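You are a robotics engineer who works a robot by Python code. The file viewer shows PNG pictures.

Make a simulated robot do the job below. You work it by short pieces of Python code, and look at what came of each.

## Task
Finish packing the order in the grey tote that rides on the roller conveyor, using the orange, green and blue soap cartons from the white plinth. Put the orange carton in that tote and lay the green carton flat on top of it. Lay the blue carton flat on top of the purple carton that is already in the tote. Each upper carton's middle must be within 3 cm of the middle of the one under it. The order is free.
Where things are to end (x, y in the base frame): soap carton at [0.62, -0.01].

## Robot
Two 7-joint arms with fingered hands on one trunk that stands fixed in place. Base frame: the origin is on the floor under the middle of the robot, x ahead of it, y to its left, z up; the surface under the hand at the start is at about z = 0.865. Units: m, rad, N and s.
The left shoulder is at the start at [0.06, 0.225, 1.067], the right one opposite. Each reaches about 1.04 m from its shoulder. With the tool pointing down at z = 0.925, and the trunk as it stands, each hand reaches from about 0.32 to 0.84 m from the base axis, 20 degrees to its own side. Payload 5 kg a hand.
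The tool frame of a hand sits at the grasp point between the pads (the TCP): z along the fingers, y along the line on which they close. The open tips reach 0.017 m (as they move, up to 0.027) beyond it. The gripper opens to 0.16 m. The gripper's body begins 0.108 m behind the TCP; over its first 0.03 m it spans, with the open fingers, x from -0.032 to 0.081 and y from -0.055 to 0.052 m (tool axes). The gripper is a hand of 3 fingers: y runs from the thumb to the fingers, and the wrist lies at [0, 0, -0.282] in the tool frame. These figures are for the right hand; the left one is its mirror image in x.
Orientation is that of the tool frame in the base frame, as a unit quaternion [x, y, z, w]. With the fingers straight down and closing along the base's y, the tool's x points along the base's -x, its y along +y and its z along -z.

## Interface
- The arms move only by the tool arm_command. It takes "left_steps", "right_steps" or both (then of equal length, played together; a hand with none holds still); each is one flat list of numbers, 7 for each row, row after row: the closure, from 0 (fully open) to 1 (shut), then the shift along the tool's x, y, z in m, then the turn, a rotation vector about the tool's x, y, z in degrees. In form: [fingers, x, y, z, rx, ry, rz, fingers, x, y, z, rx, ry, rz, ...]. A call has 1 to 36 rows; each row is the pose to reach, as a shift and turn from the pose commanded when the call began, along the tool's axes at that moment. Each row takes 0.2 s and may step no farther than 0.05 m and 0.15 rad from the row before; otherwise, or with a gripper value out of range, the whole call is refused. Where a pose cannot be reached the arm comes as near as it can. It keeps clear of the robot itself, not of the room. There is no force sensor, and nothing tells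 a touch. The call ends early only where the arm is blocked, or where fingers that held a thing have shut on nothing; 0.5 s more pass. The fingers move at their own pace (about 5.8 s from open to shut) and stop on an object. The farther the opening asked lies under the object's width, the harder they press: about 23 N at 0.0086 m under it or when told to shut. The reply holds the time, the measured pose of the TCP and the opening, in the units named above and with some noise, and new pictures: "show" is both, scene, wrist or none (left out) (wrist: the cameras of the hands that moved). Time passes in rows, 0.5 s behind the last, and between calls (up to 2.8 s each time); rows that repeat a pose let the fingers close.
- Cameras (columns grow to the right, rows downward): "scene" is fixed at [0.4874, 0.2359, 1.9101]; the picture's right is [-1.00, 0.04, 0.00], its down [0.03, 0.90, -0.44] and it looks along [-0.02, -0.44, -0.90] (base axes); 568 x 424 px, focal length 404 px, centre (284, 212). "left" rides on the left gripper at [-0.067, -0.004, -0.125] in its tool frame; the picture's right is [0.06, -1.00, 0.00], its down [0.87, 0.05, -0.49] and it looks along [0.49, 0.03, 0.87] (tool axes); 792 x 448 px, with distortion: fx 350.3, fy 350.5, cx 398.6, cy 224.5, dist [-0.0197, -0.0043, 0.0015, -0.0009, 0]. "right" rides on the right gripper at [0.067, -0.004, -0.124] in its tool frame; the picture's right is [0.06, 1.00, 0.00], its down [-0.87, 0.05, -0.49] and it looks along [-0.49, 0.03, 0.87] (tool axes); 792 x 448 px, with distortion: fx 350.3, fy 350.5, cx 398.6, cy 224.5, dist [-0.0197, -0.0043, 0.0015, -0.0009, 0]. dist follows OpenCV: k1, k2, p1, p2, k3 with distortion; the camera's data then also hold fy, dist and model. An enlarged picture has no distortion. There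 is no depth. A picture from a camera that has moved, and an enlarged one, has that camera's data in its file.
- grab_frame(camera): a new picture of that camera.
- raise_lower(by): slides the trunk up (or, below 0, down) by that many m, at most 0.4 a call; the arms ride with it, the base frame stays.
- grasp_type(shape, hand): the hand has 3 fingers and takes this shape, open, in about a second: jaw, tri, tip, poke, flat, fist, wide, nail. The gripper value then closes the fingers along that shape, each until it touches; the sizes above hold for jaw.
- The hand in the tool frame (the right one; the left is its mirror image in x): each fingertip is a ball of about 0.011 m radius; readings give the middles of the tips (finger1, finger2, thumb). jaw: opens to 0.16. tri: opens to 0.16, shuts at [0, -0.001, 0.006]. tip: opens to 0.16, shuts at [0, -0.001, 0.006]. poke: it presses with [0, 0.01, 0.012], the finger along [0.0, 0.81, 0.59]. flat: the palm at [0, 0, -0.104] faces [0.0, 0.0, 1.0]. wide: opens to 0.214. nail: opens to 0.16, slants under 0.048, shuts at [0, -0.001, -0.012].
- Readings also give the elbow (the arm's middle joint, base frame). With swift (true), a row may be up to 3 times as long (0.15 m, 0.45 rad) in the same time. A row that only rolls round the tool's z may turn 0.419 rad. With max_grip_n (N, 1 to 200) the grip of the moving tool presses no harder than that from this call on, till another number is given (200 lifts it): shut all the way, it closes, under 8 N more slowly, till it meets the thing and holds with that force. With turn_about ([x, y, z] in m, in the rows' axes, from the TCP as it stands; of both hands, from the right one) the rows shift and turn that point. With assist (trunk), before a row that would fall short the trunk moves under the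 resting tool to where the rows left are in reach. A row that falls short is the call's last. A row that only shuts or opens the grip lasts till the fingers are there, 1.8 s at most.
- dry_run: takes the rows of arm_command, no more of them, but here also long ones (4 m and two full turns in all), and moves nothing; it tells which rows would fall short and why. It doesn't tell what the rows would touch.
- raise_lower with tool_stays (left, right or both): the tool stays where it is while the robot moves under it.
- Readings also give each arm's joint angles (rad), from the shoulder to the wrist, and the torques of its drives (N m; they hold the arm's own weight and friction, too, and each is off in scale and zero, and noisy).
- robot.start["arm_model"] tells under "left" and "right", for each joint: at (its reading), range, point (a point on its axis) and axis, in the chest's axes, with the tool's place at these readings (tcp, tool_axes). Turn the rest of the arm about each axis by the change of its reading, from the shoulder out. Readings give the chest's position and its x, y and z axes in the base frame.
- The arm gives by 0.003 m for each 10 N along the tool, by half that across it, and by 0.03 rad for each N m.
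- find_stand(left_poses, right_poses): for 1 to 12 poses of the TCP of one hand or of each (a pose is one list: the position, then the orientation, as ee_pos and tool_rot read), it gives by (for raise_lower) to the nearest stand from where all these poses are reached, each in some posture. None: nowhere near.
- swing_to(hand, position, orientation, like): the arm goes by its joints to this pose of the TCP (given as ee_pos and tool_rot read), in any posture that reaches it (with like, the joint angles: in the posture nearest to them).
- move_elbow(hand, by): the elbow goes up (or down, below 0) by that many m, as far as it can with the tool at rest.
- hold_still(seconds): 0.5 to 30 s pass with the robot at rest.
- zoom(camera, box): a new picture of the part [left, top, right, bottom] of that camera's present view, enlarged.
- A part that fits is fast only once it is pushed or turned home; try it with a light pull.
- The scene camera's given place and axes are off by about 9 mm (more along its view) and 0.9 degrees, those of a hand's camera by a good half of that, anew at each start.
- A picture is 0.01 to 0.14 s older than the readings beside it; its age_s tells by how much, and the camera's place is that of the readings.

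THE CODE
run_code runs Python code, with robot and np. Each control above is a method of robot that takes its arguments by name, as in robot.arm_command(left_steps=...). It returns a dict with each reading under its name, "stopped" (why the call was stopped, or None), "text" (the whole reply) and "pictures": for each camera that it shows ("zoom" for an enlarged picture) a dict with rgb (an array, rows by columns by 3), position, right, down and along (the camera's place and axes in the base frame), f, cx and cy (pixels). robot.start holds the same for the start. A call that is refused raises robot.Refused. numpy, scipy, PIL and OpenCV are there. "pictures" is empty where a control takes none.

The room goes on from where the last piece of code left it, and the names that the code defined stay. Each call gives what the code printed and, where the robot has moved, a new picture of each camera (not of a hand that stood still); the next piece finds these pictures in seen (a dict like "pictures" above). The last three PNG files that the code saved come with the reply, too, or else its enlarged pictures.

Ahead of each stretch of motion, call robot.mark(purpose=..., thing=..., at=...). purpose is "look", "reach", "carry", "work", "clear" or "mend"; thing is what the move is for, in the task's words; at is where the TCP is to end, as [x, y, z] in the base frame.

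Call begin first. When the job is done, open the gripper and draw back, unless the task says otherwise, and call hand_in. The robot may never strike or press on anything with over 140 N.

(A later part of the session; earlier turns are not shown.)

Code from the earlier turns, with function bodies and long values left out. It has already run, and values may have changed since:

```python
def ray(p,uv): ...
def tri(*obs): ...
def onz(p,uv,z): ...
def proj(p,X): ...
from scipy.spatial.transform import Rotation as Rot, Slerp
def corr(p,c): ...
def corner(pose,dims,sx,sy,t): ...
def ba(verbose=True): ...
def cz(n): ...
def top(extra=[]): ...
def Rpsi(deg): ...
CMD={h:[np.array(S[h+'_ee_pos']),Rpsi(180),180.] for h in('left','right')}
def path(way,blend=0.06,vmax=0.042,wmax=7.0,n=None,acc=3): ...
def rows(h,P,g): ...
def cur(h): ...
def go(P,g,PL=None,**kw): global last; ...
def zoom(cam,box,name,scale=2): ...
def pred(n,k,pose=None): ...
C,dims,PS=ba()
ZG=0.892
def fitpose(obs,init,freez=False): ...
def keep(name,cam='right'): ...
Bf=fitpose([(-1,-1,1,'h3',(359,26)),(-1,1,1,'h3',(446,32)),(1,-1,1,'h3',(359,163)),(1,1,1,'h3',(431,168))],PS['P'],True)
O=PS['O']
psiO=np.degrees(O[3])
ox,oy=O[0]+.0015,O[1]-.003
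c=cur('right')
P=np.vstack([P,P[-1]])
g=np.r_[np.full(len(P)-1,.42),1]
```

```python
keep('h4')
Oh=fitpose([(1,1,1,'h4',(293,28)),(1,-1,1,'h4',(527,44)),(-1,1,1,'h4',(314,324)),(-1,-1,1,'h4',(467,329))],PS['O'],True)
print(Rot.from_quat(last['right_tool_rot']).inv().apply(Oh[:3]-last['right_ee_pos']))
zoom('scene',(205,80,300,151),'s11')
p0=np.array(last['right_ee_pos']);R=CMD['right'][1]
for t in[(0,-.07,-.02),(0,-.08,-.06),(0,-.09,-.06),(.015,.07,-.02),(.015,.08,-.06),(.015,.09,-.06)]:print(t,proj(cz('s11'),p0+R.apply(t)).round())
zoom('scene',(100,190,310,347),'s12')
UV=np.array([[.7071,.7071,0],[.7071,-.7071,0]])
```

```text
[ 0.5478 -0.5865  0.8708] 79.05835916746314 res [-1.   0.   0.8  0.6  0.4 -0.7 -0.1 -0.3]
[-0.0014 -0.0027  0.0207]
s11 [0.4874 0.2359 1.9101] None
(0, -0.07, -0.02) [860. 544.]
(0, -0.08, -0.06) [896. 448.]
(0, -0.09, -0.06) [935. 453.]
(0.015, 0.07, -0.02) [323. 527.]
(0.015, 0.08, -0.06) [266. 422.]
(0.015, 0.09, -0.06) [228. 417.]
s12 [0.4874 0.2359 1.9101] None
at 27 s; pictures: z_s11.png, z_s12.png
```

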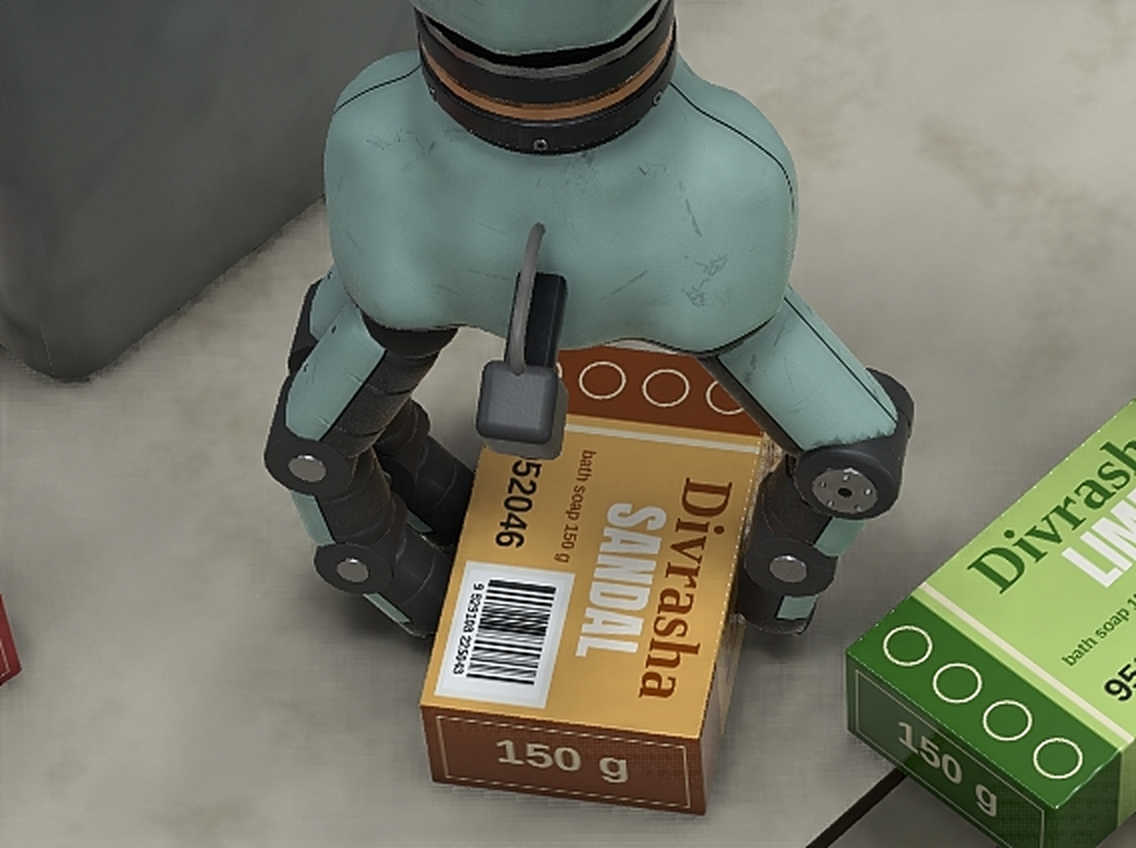

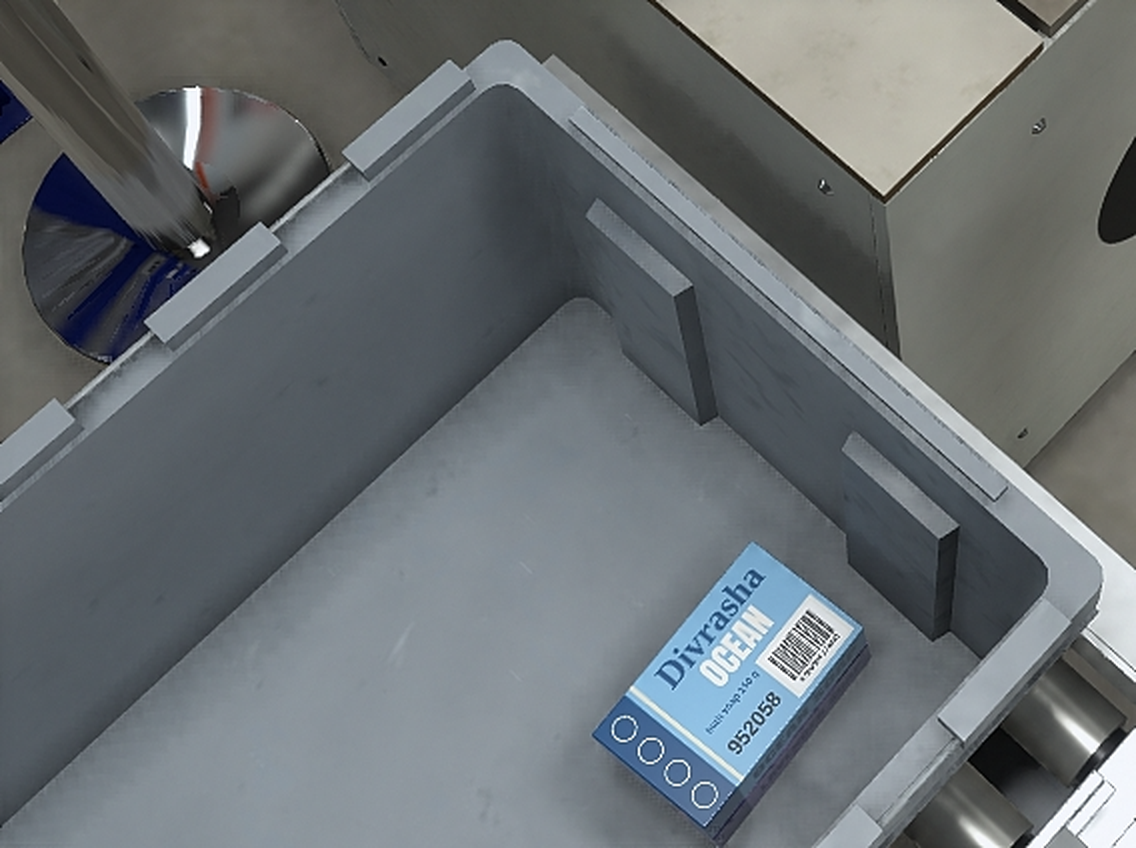

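```python
zf=.7465
for uv in[(560,308),(300,553),(0,825),(700,425),(624,352)]:print('floor',UV@onz(cz('s12'),uv,zf))
for uv in[(480,95),(0,513),(530,98),(1040,560)]:print('rim',UV@onz(cz('s12'),uv,.978))
for uv in[(649,0),(590,155)]:print('floor h3',UV@onz(cz('h3'),uv,zf))
for a in(-1,1):print('blue',UV@corner(Bf,dims,a,1,1))
uo,vo=.428,.583
tx,ty=(uo+vo)*.7071+.001,(uo-vo)*.7071-.002
c=cur('right')
P=path([c,[c[0],c[1],.97,c[3]],[.60,-.40,1.06,66],[tx,ty,1.06,45],[tx,ty,.85,45]],blend=[.04,.08,.06])
print(np.c_[P,P[:,:3]@UV.T])
print(robot.dry_run(right_steps=rows('right',np.vstack([P,[tx,ty,.81,45],[tx,ty,.765,45]]),1))['text'])
```

```text
floor [0.342  0.6826]
floor [0.5354 0.6808]
floor [0.7325 0.6833]
floor [0.3363 0.5723]
floor [0.3354 0.6357]
rim [0.3268 0.6953]
rim [0.6092 0.695 ]
rim [0.3114 0.6762]
rim [0.3126 0.3415]
floor h3 [0.5561 0.6782]
floor h3 [0.3922 0.6839]
blue [0.4943 0.4722]
blue [0.3713 0.4832]
[[ 0.5511 -0.5878  0.8988 79.1893 -0.026   0.8053]
 [ 0.5511 -0.5878  0.9193 79.1893 -0.026   0.8053]
 [ 0.552  -0.5843  0.9531 78.9393 -0.0228  0.8034]
 [ 0.5586 -0.5589  0.9835 77.159  -0.0002  0.7902]
 [ 0.5679 -0.523   1.001  74.6409  0.0317  0.7714]
 [ 0.5773 -0.487   1.0183 72.1127  0.0638  0.7526]
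 [ 0.587  -0.4508  1.0349 69.5665  0.0962  0.7338]
 [ 0.5981 -0.4136  1.0478 66.9225  0.1305  0.7154]
 [ 0.611  -0.3755  1.0561 64.1986  0.1665  0.6976]
 [ 0.6253 -0.3373  1.0598 61.434   0.2036  0.6806]
 [ 0.6405 -0.2992  1.06   58.663   0.2413  0.6645]
 [ 0.6558 -0.2612  1.06   55.8922  0.279   0.6484]
 [ 0.6711 -0.2231  1.06   53.1214  0.3167  0.6323]
 [ 0.6864 -0.1851  1.06   50.3506  0.3544  0.6162]
 [ 0.7016 -0.1472  1.0576 47.5928  0.392   0.6002]
 [ 0.7133 -0.1179  1.0335 45.4612  0.421   0.5878]
 [ 0.7159 -0.1116  0.9935 45.      0.4273  0.5851]
 [ 0.7159 -0.1116  0.9525 45.      0.4273  0.5851]
 [ 0.7159 -0.1116  0.9115 45.      0.4273  0.5851]
 [ 0.7159 -0.1116  0.8773 45.      0.4273  0.5851]
 [ 0.7159 -0.1116  0.8568 45.      0.4273  0.5851]
 [ 0.7159 -0.1116  0.85   45.      0.4273  0.5851]]
every row is in reach
right fingertips at the last pose, as now bent (base frame): [[0.756, -0.13, 0.76], [0.735, -0.151, 0.76], [0.681, -0.076, 0.762]]
at 27 s; pictures: scene
```

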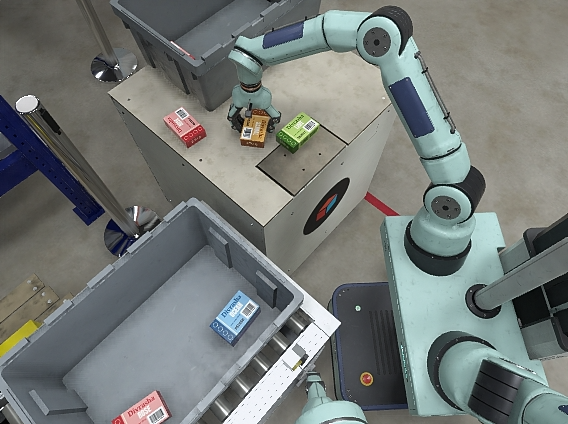

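```python
def landing(way,blend,zend):
    P=path(way[:-1]+[[*way[-1][:2],zend,way[-1][3]]],blend=blend)
    keepn=[i for i in range(len(P)) if i<len(P)//2 or P[i,2]>zend+.075]
    P=P[keepn];z0=P[-1,2];n=7
    t=np.arange(1,n+1)/n
    return np.vstack([P,[[*way[-1][:2],zend+(z0-zend)*(1-a)**2.2,way[-1][3]] for a in t]])
robot.mark(purpose='carry',thing='orange soap carton',at=[float(tx),float(ty),.768])
P=landing([c,[c[0],c[1],.97,c[3]],[.60,-.40,1.06,66],[tx,ty,1.06,45],[tx,ty,.85,45]],[.04,.08,.06],.7683)
print(P[-11:,2])
r=go(P,1)
zoom('scene',(140,230,294,345),'s13')
```

```text
[0.9938 0.9528 0.9118 0.8708 0.8413 0.8172 0.7982 0.7842 0.7748 0.7697 0.7683]
stopped None t 33.0 cmd [ 0.7159 -0.1116  0.7683 45.    ] err [-0.0009  0.0008  0.0005] rot err [-0.062  -0.1498  0.178 ]
  right_width 0.0686
  right_fingertips [[0.015, 0.0429, 0.0061], [-0.0156, 0.0429, 0.0064], [0.0006, -0.0482, 0.0047]]
  right_joint angles [-0.051, 1.094, 0.194, 1.22, -0.953, 1.162, 1.007]
  right_joint torques [-13.43, -24.88, 8.8, -6.43, 0.06, -0.07, 0.03]
  right_elbow [0.4337, -0.2515, 1.2162]
  chest position [-0.0006, -0.0006, 1.0672]
s13 [0.4874 0.2359 1.9101] None
at 33 s; pictures: scene, right, z_s13.png
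```

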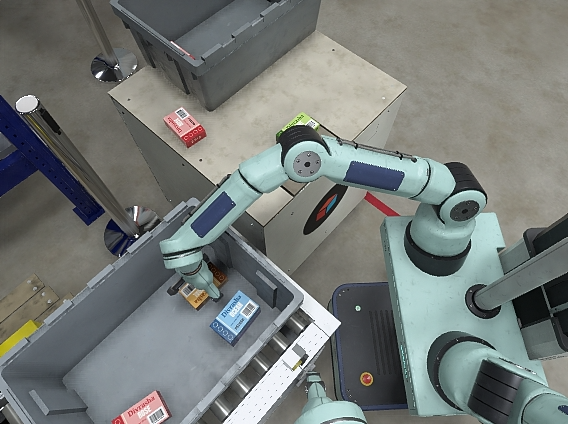

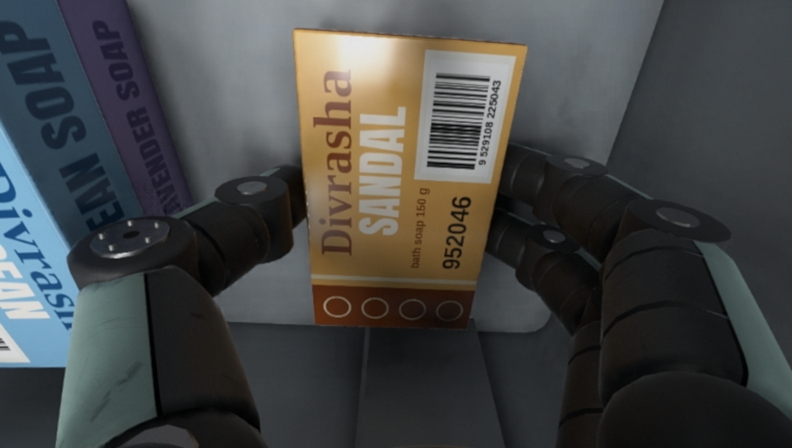

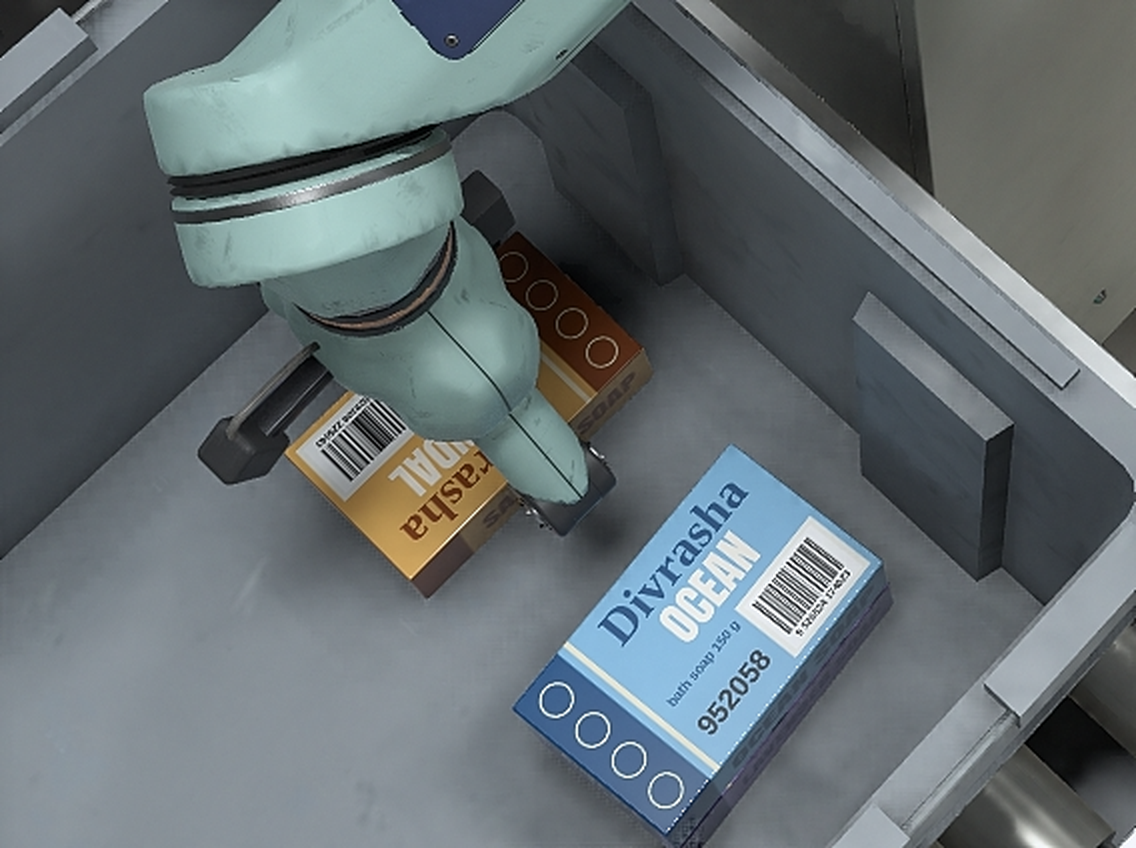

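```python
c=cur('right')
robot.mark(purpose='clear',thing='orange soap carton',at=[float(c[0]),float(c[1]),1.02])
P=np.vstack([c,path([c,[c[0],c[1],1.02,c[3]]],acc=2.5)])
r=go(P,.42)
zoom('scene',(230,95,325,166),'s14');pred('s14','G')
zoom('right',(130,0,570,249),'r10')
```

```text
stopped None t 36.5 cmd [ 0.7159 -0.1116  1.02   45.    ] err [0.0006 0.0008 0.0023] rot err [-0.062  -0.1498  0.178 ]
  right_width 0.0927
  right_fingertips [[0.0151, 0.0575, 0.0061], [-0.0147, 0.0554, 0.0061], [0.0, -0.0593, 0.0051]]
  right_joint angles [-0.206, 0.864, 0.168, 0.962, -1.002, 1.747, 0.651]
  right_joint torques [-12.83, -22.64, 6.97, -7.65, -0.08, 0.0, 0.06]
  right_elbow [0.3838, -0.2352, 1.3094]
  chest position [0.0015, 0.0002, 1.0658]
s14 [0.4874 0.2359 1.9101] None
G -1 -1 [758. 629.] [755. 705.]
G -1 1 [547. 472.] [550. 550.]
G 1 -1 [1070.  344.] [1060.  424.]
G 1 1 [860. 197.] [856. 279.]
r10 [ 0.7591 -0.0594  1.1458] None
at 37 s; pictures: scene, right, z_s14.png, z_r10.png
```

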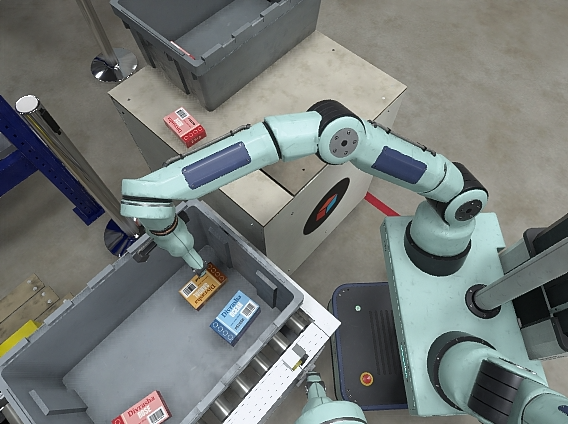

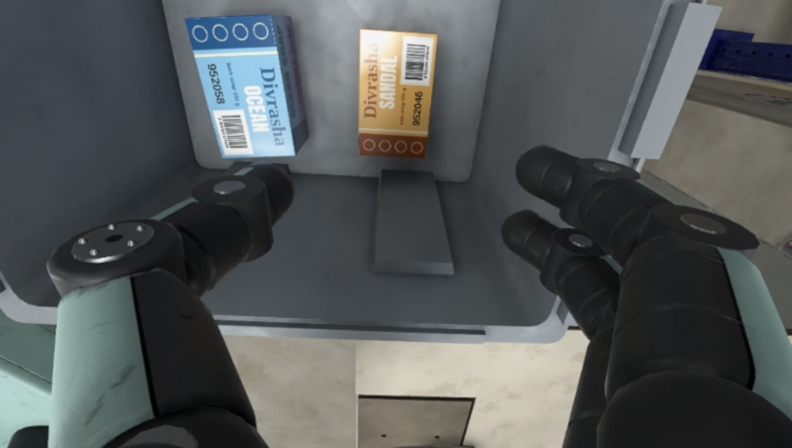

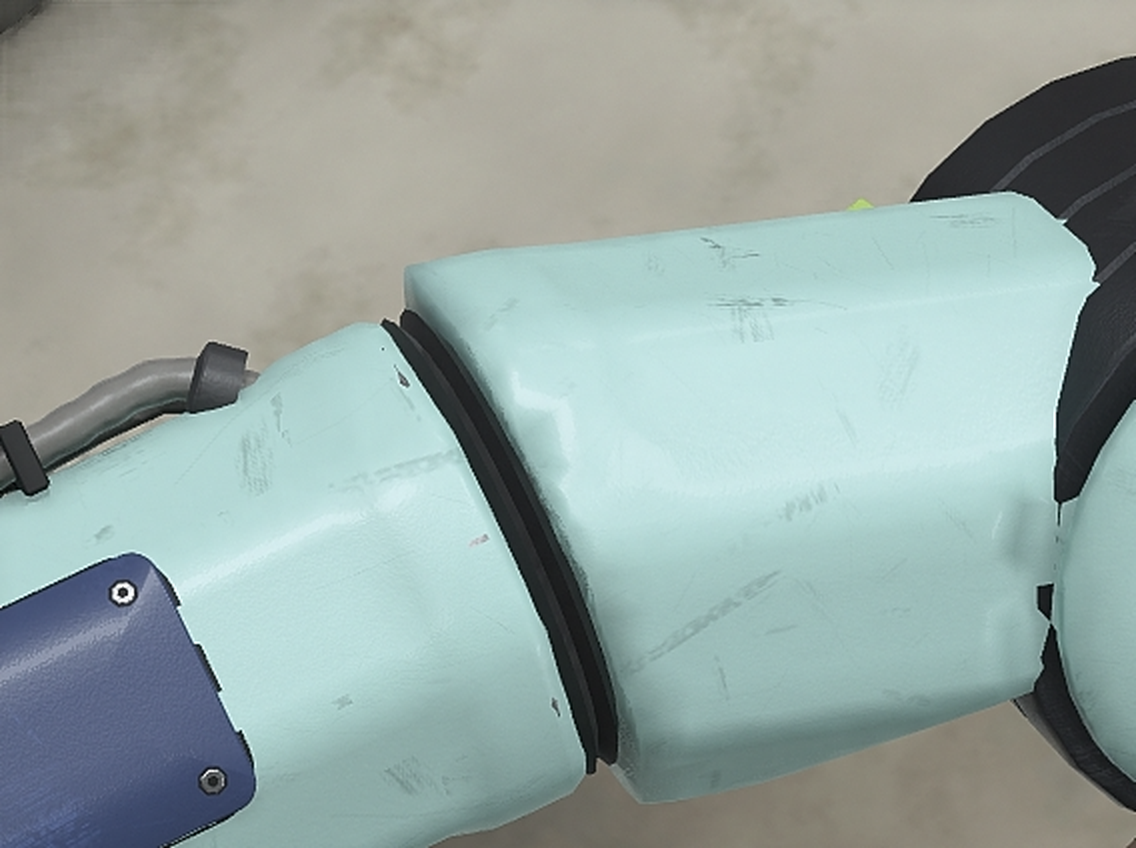

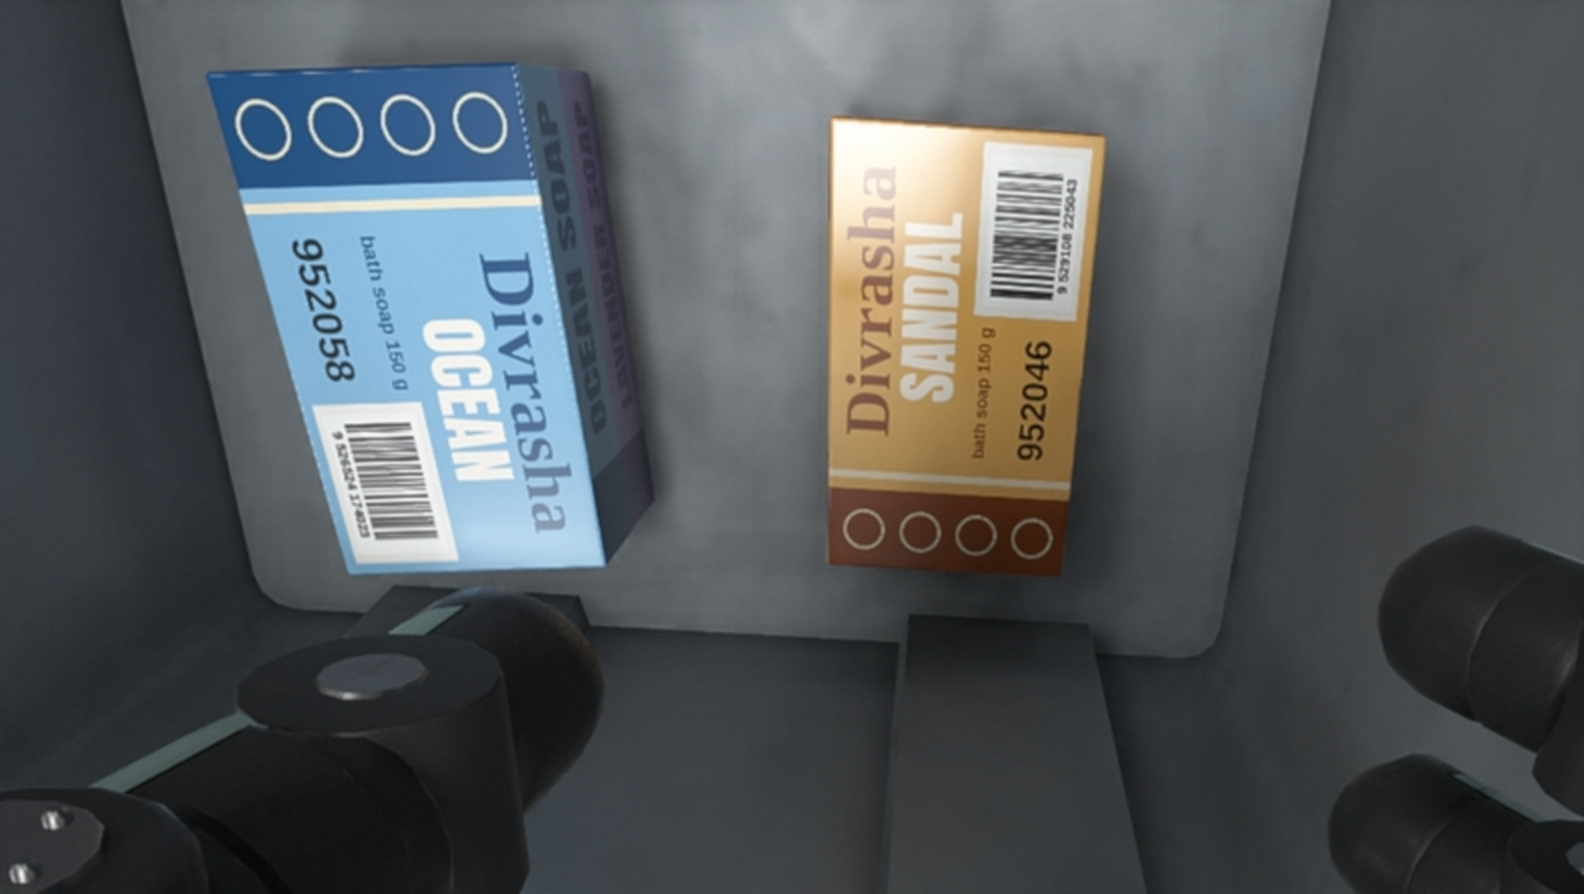

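```python
Of=fitpose([(1,1,1,'r10',(831,117)),(1,-1,1,'r10',(1106,136)),(-1,1,1,'r10',(828,564)),(-1,-1,1,'r10',(1062,577))],[tx,ty,.746,.785],True)
G=PS['G'];psiG=np.degrees(G[3])+180;c=cur('right')
robot.mark(purpose='reach',thing='green soap carton',at=[float(G[0]),float(G[1]),ZG])
gx,gy=G[0]+.002,G[1]-.0035
P=path([c,[.67,-.18,1.048,45],[.61,-.27,1.048,45],[gx,gy,1.0,psiG],[gx,gy,.94,psiG]],blend=[.06,.1,.06])
r=go(P,.36)
zoom('right',(100,0,720,350),'r11');pred('r11','G')
```

```text
[ 0.7116 -0.1092  0.7477] 45.250543926089684 res [ 0.4 -0.4 -0.4 -0.4  1.2  0.6 -1.3  0.3]
stopped None t 40.5 cmd [ 0.4189 -0.5648  0.94   45.2157] err [-0.0017  0.0012 -0.0018] rot err [-0.0618 -0.1499 -0.0377]
  right_width 0.0989
  right_fingertips [[0.0154, 0.0612, 0.0053], [-0.015, 0.0604, 0.0064], [-0.0004, -0.0627, 0.0053]]
  right_joint angles [0.574, 0.188, -0.075, 1.861, -0.62, 1.058, 0.035]
  right_joint torques [-6.74, -15.74, 6.02, -6.49, -0.05, -0.19, 0.12]
  right_elbow [0.1554, -0.4188, 1.4099]
  chest position [0.0014, 0.0001, 1.0662]
r11 [ 0.4611 -0.5135  1.0616] None
G -1 -1 [564.  68.] [596.  71.]
G -1 1 [998.  99.] [957.  97.]
G 1 -1 [590. 670.] [610. 597.]
G 1 1 [897. 683.] [879. 609.]
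at 41 s; pictures: scene, right, z_r11.png
```

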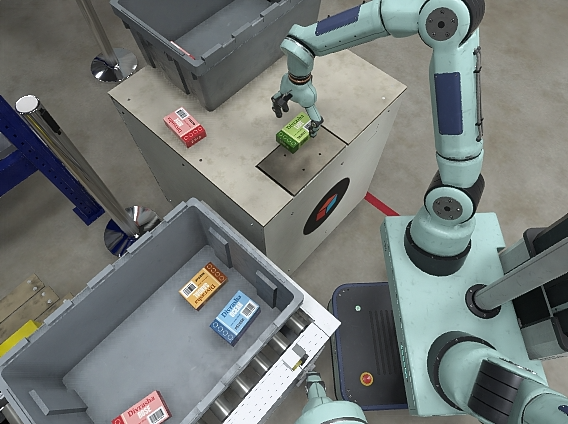

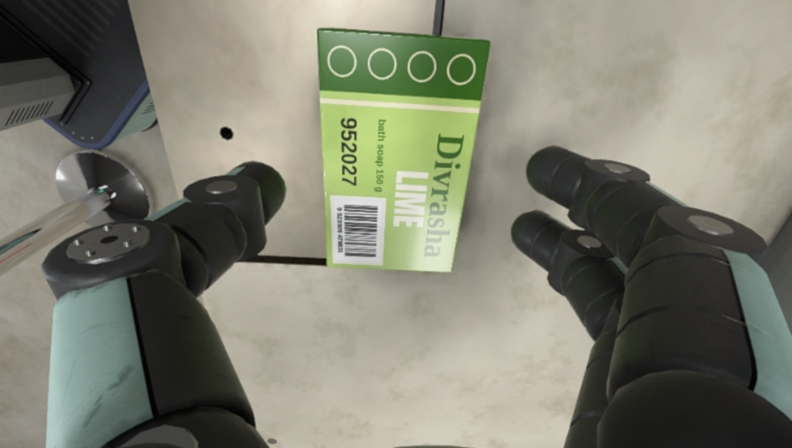

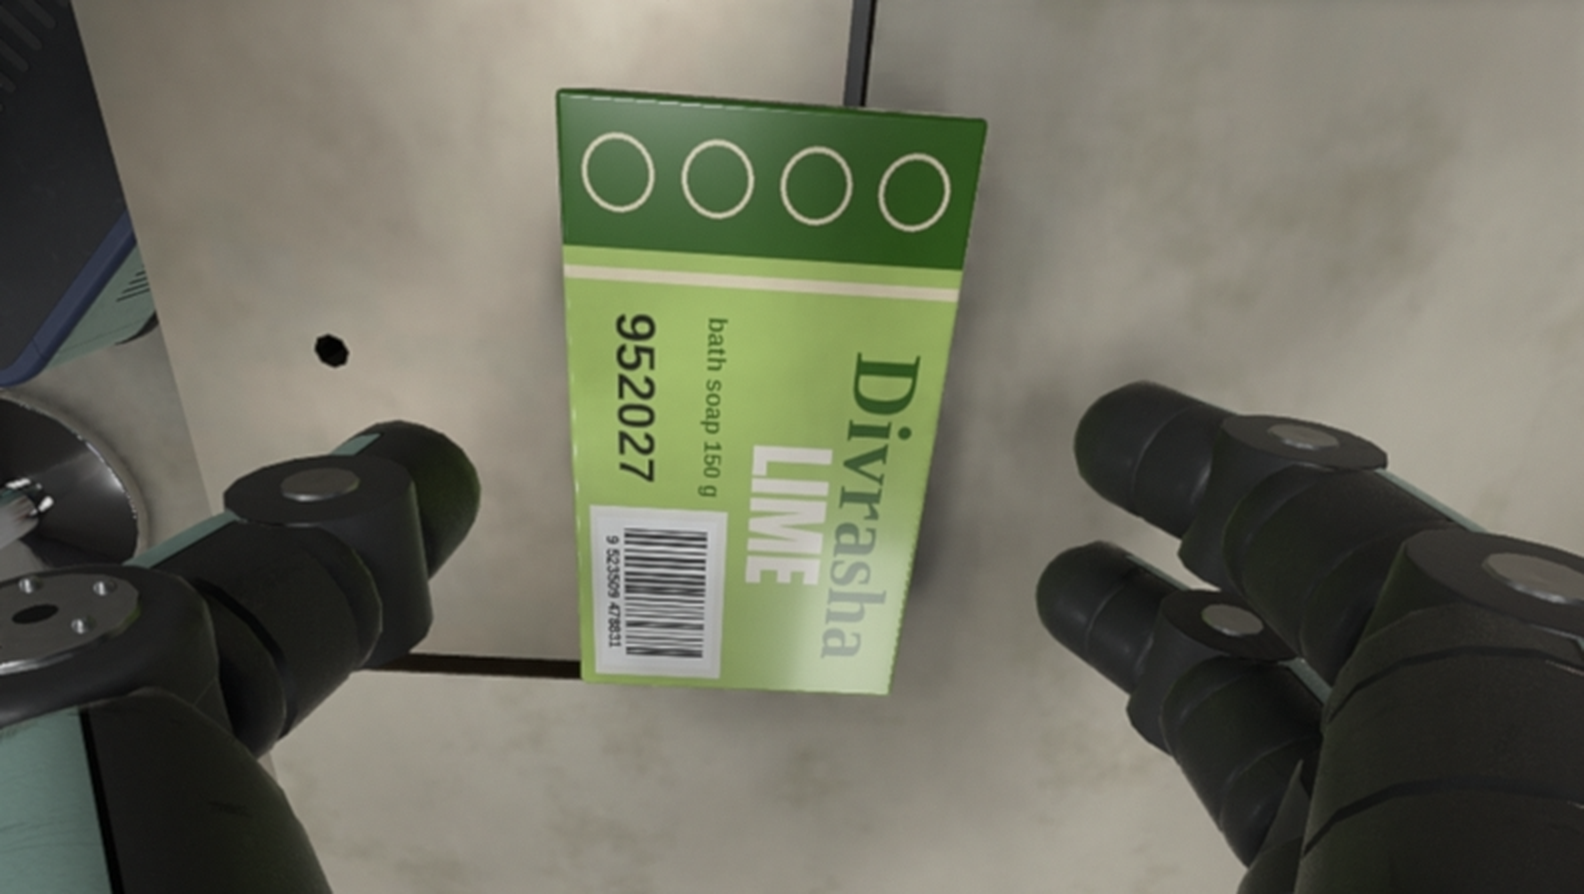

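```python
c=cur('right')
P=path([c,[c[0]-.002,c[1]-.0007,ZG,c[3]]],vmax=.025,acc=2)
P=np.vstack([P,P[-1]]);g=np.r_[np.full(len(P)-1,.40),1]
r=go(P,g)
```

```text
stopped None t 43.4 cmd [ 0.4169 -0.5655  0.892  45.2157] err [-0.0022  0.0005 -0.0014] rot err [-0.0618 -0.1499 -0.0377]
  right_width 0.0689
  right_fingertips [[0.0157, 0.0448, 0.005], [-0.0152, 0.0443, 0.006], [0.0006, -0.0471, 0.0051]]
  right_joint angles [0.595, 0.25, -0.091, 1.909, -0.593, 0.916, 0.084]
  right_joint torques [-6.81, -16.11, 5.97, -6.18, 0.09, -0.17, 0.08]
  right_elbow [0.1731, -0.428, 1.3955]
  chest position [0.0015, -0.0, 1.0661]
at 43 s; pictures: scene, right
```

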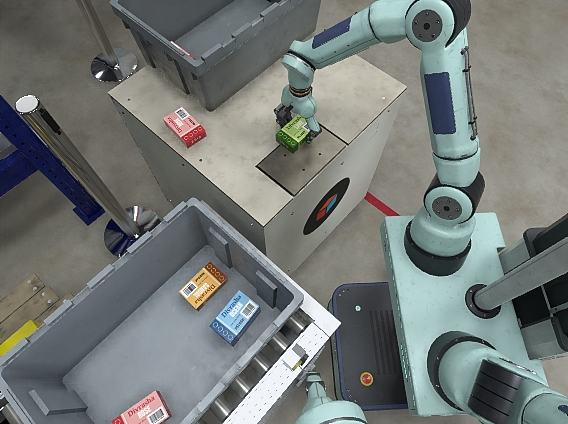

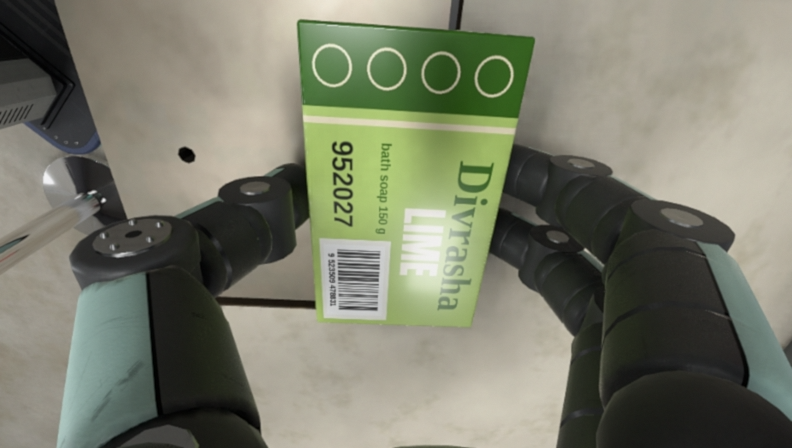

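```python
keep('h5')
Gh=fitpose([(-1,-1,1,'h5',(298,19)),(-1,1,1,'h5',(535,37)),(1,-1,1,'h5',(316,323)),(1,1,1,'h5',(471,328))],PS['G'],True)
gin=Rot.from_quat(last['right_tool_rot']).inv().apply(Gh[:3]-last['right_ee_pos']);print(gin)
oin=np.array([-0.0014,-0.0027,0.0207])
d=Rpsi(45).apply(oin-gin);print(d)
zoom('scene',(160,250,274,335),'s15');pred('s15','O',Of)
c=cur('right');ex,ey,ez=tx+d[0],ty+d[1],.7683+dims[2]+d[2]
P=landing([c,[c[0],c[1],.97,c[3]],[.55,-.363,1.06,45.1],[ex,ey,1.06,45.1],[ex,ey,.85,45.1]],[.04,.08,.06],ez)
print(np.c_[P,P[:,:3]@UV.T])
print(robot.dry_run(right_steps=rows('right',P,1))['text'])
```

```text
[ 0.4141 -0.5626  0.8708] -134.9823585851642 res [-1.8  0.5  1.6  0.8  0.5 -1.5 -0.2 -0.5]
[ 0.0012 -0.0021  0.0198]
[-0.0023 -0.0015 -0.0009]
s15 [0.4874 0.2359 1.9101] None
O -1 -1 [505. 118.] [523. 155.]
O -1 1 [676. 279.] [691. 312.]
O 1 -1 [190. 419.] [217. 450.]
O 1 1 [362. 591.] [385. 618.]
[[ 0.4169 -0.5655  0.8988 45.2157 -0.1051  0.6947]
 [ 0.4169 -0.5655  0.9193 45.2157 -0.1051  0.6947]
 [ 0.419  -0.5623  0.953  45.2139 -0.1013  0.6939]
 [ 0.4344 -0.539   0.9815 45.2005 -0.074   0.6882]
 [ 0.4554 -0.507   0.996  45.1823 -0.0365  0.6805]
 [ 0.4765 -0.4749  1.0103 45.1639  0.0011  0.6727]
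 [ 0.4976 -0.4428  1.0246 45.1456  0.0388  0.6649]
 [ 0.5187 -0.4106  1.0384 45.1277  0.0765  0.6571]
 [ 0.5404 -0.3775  1.0493 45.1138  0.1152  0.6491]
 [ 0.5625 -0.3438  1.0564 45.1047  0.1547  0.6409]
 [ 0.5849 -0.3097  1.0597 45.1004  0.1946  0.6326]
 [ 0.6073 -0.2754  1.06   45.1     0.2347  0.6242]
 [ 0.6298 -0.2411  1.06   45.1     0.2748  0.6158]
 [ 0.6522 -0.2068  1.06   45.1     0.3149  0.6074]
 [ 0.6747 -0.1725  1.06   45.1     0.355   0.5991]
 [ 0.6968 -0.1388  1.0551 45.1     0.3946  0.5908]
 [ 0.7115 -0.1162  1.0261 45.1     0.421   0.5853]
 [ 0.7136 -0.1131  0.9856 45.1     0.4246  0.5845]
 [ 0.7136 -0.1131  0.9446 45.1     0.4246  0.5845]
 [ 0.7136 -0.1131  0.9036 45.1     0.4246  0.5845]
 [ 0.7136 -0.1131  0.8742 45.1     0.4246  0.5845]
 [ 0.7136 -0.1131  0.85   45.1     0.4246  0.5845]
 [ 0.7136 -0.1131  0.8311 45.1     0.4246  0.5845]
 [ 0.7136 -0.1131  0.8171 45.1     0.4246  0.5845]
 [ 0.7136 -0.1131  0.8077 45.1     0.4246  0.5845]
 [ 0.7136 -0.1131  0.8026 45.1     0.4246  0.5845]
 [ 0.7136 -0.1131  0.8012 45.1     0.4246  0.5845]]
every row is in reach
right fingertips at the last pose, as now bent (base frame): [[0.755, -0.133, 0.796], [0.734, -0.154, 0.796], [0.679, -0.078, 0.797]]
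at 43 s; pictures: scene, z_s15.png
```

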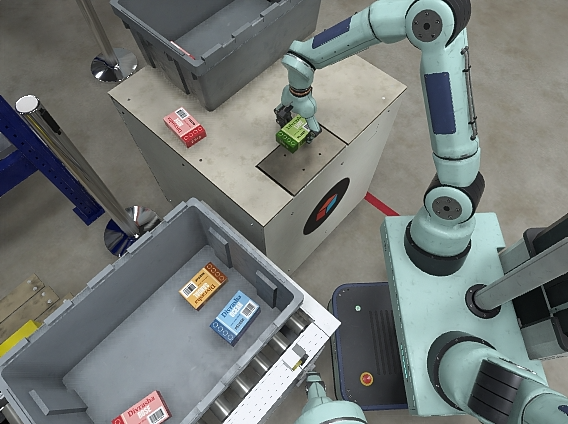

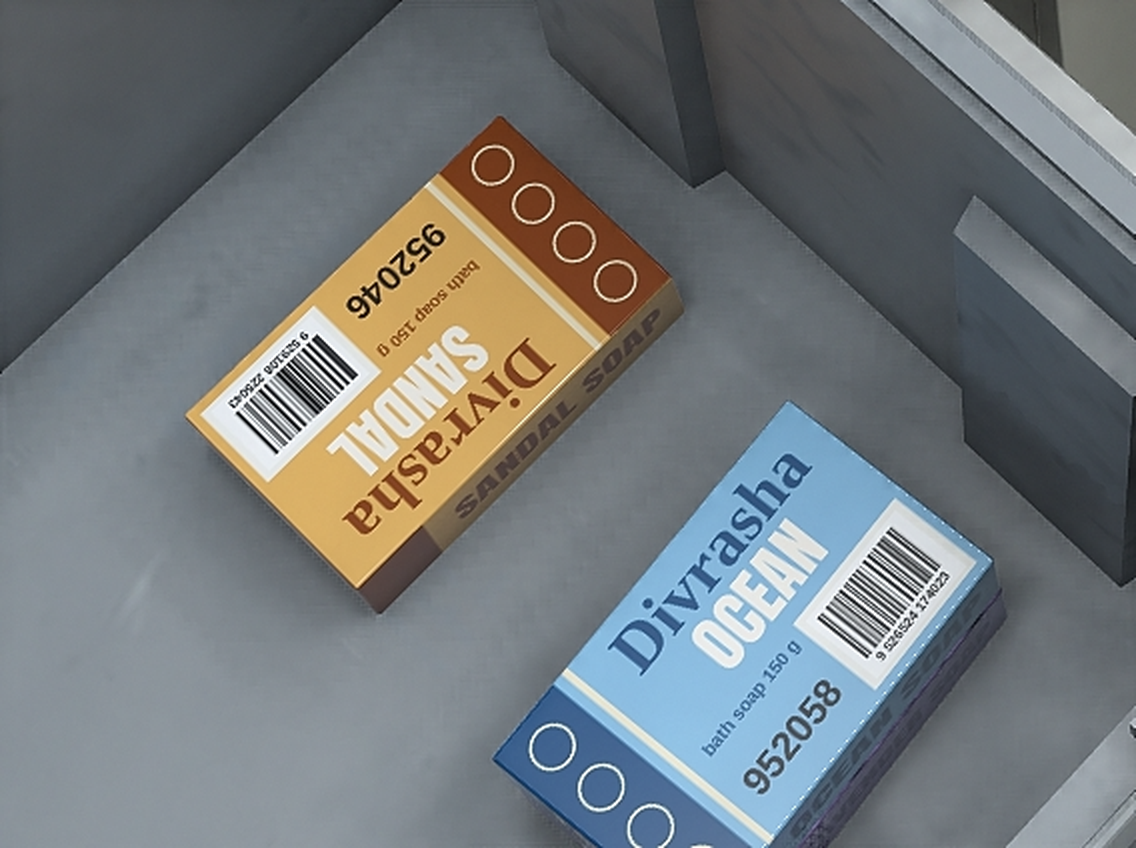

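```python
robot.mark(purpose='carry',thing='green soap carton',at=[float(ex),float(ey),float(ez)])
r=go(P,1)
zoom('scene',(160,250,274,335),'s16');pred('s16','O',Of+[0,0,dims[2],0])
```

```text
stopped None t 49.0 cmd [ 0.7136 -0.1131  0.8012 45.1   ] err [0.     0.0021 0.0004] rot err [-0.0619 -0.1498  0.078 ]
  right_width 0.069
  right_fingertips [[0.0157, 0.0448, 0.005], [-0.0152, 0.0443, 0.006], [0.0005, -0.0467, 0.0036]]
  right_joint angles [-0.052, 1.045, 0.22, 1.225, -0.972, 1.223, 0.986]
  right_joint torques [-13.13, -25.34, 8.86, -6.19, 0.03, -0.16, 0.12]
  right_elbow [0.4261, -0.2576, 1.2353]
  chest position [0.0002, 0.0002, 1.0673]
s16 [0.4874 0.2359 1.9101] None
O -1 -1 [486.  79.] [505. 118.]
O -1 1 [662. 243.] [676. 279.]
O 1 -1 [162. 387.] [190. 419.]
O 1 1 [338. 563.] [362. 591.]
at 49 s; pictures: scene, right, z_s16.png
```

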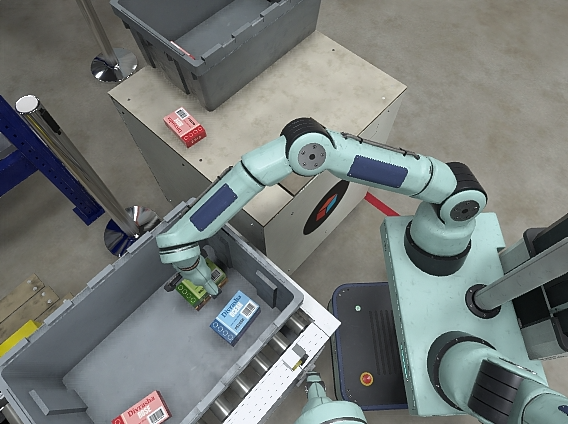

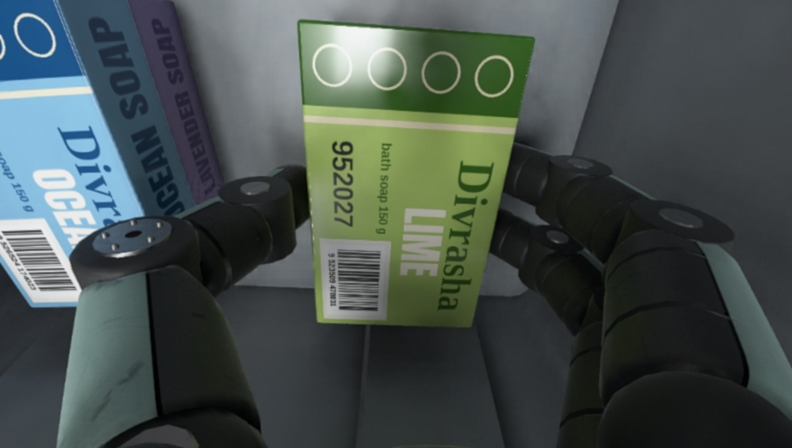

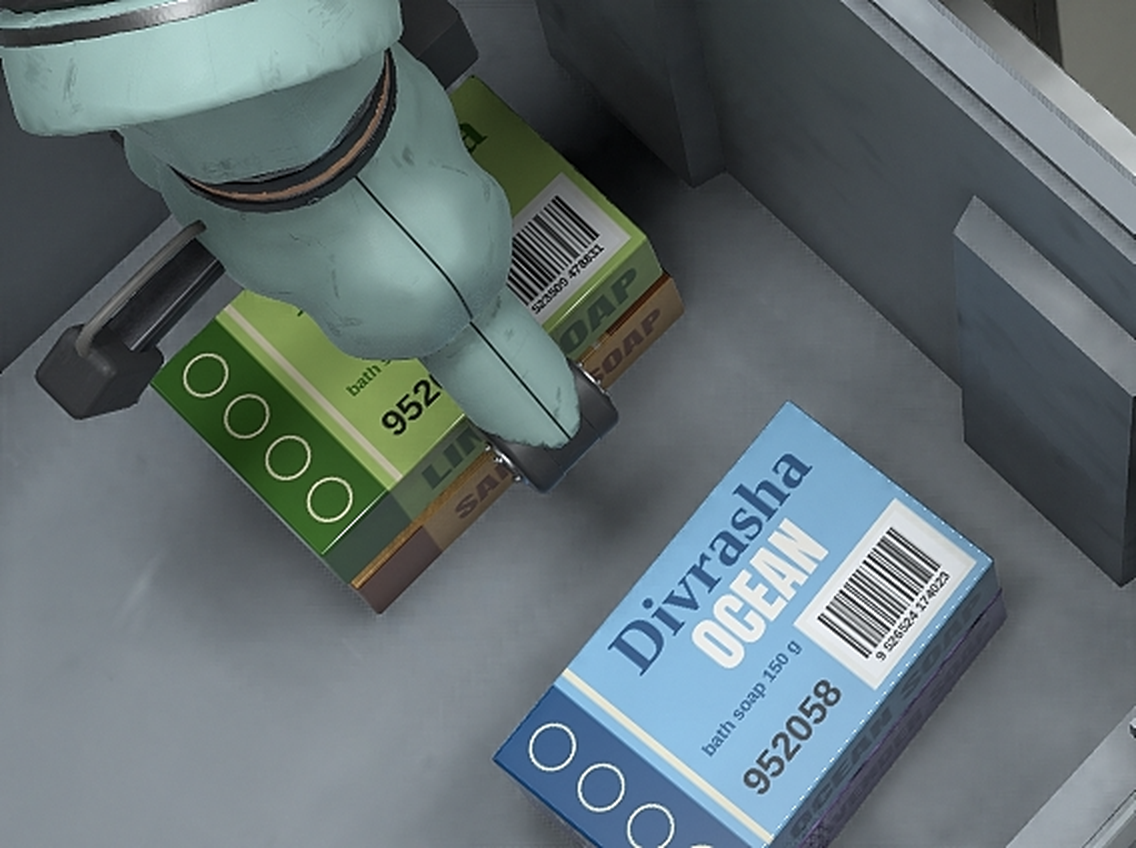

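```python
c=cur('right')
end=[.65,-.16,1.10,c[3]]
robot.mark(purpose='clear',thing='green soap carton',at=end[:3])
P=np.vstack([c,path([c,[c[0],c[1],1.06,c[3]],end],blend=.05,acc=2.5)])
g=np.where(P[:,2]>1.02,0,.42)
r=go(P,g)
zoom('scene',(160,250,294,350),'s17');pred('s17','G',Of+[0,0,dims[2],0]);pred('s17','B',PS['P']+[0,0,dims[2],0])
for n,b in(('t2',(0,290,180,424)),('t3',(90,0,350,194))): zoom('scene',b,n+'e')
```

```text
stopped None t 52.9 cmd [ 0.65 -0.16  1.1  45.1 ] err [0.001  0.002  0.0006] rot err [ 0.026  -0.3615  0.078 ]
  right_width 0.1599
  right_fingertips [[0.0149, 0.0903, 0.0065], [-0.0155, 0.0907, 0.0063], [0.0002, -0.0912, 0.0055]]
  right_joint angles [-0.18, 0.607, 0.182, 1.176, -0.998, 1.801, 0.614]
  right_joint torques [-11.52, -18.69, 7.41, -7.57, -0.08, -0.04, 0.05]
  right_elbow [0.316, -0.2815, 1.3742]
  chest position [0.0001, 0.0003, 1.0669]
s17 [0.4874 0.2359 1.9101] None
G -1 -1 [413.  67.] [429. 100.]
G -1 1 [563. 207.] [576. 237.]
G 1 -1 [138. 329.] [162. 356.]
G 1 1 [288. 479.] [308. 503.]
B -1 -1 [597. 792.] [610. 808.]
B -1 1 [421. 645.] [439. 665.]
B 1 -1 [846. 477.] [852. 501.]
B 1 1 [673. 342.] [683. 369.]
t2e [0.4874 0.2359 1.9101] None
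t3e [0.4874 0.2359 1.9101] None
at 53 s; pictures: scene, right, z_s17.png, z_t2e.png, z_t3e.png
```

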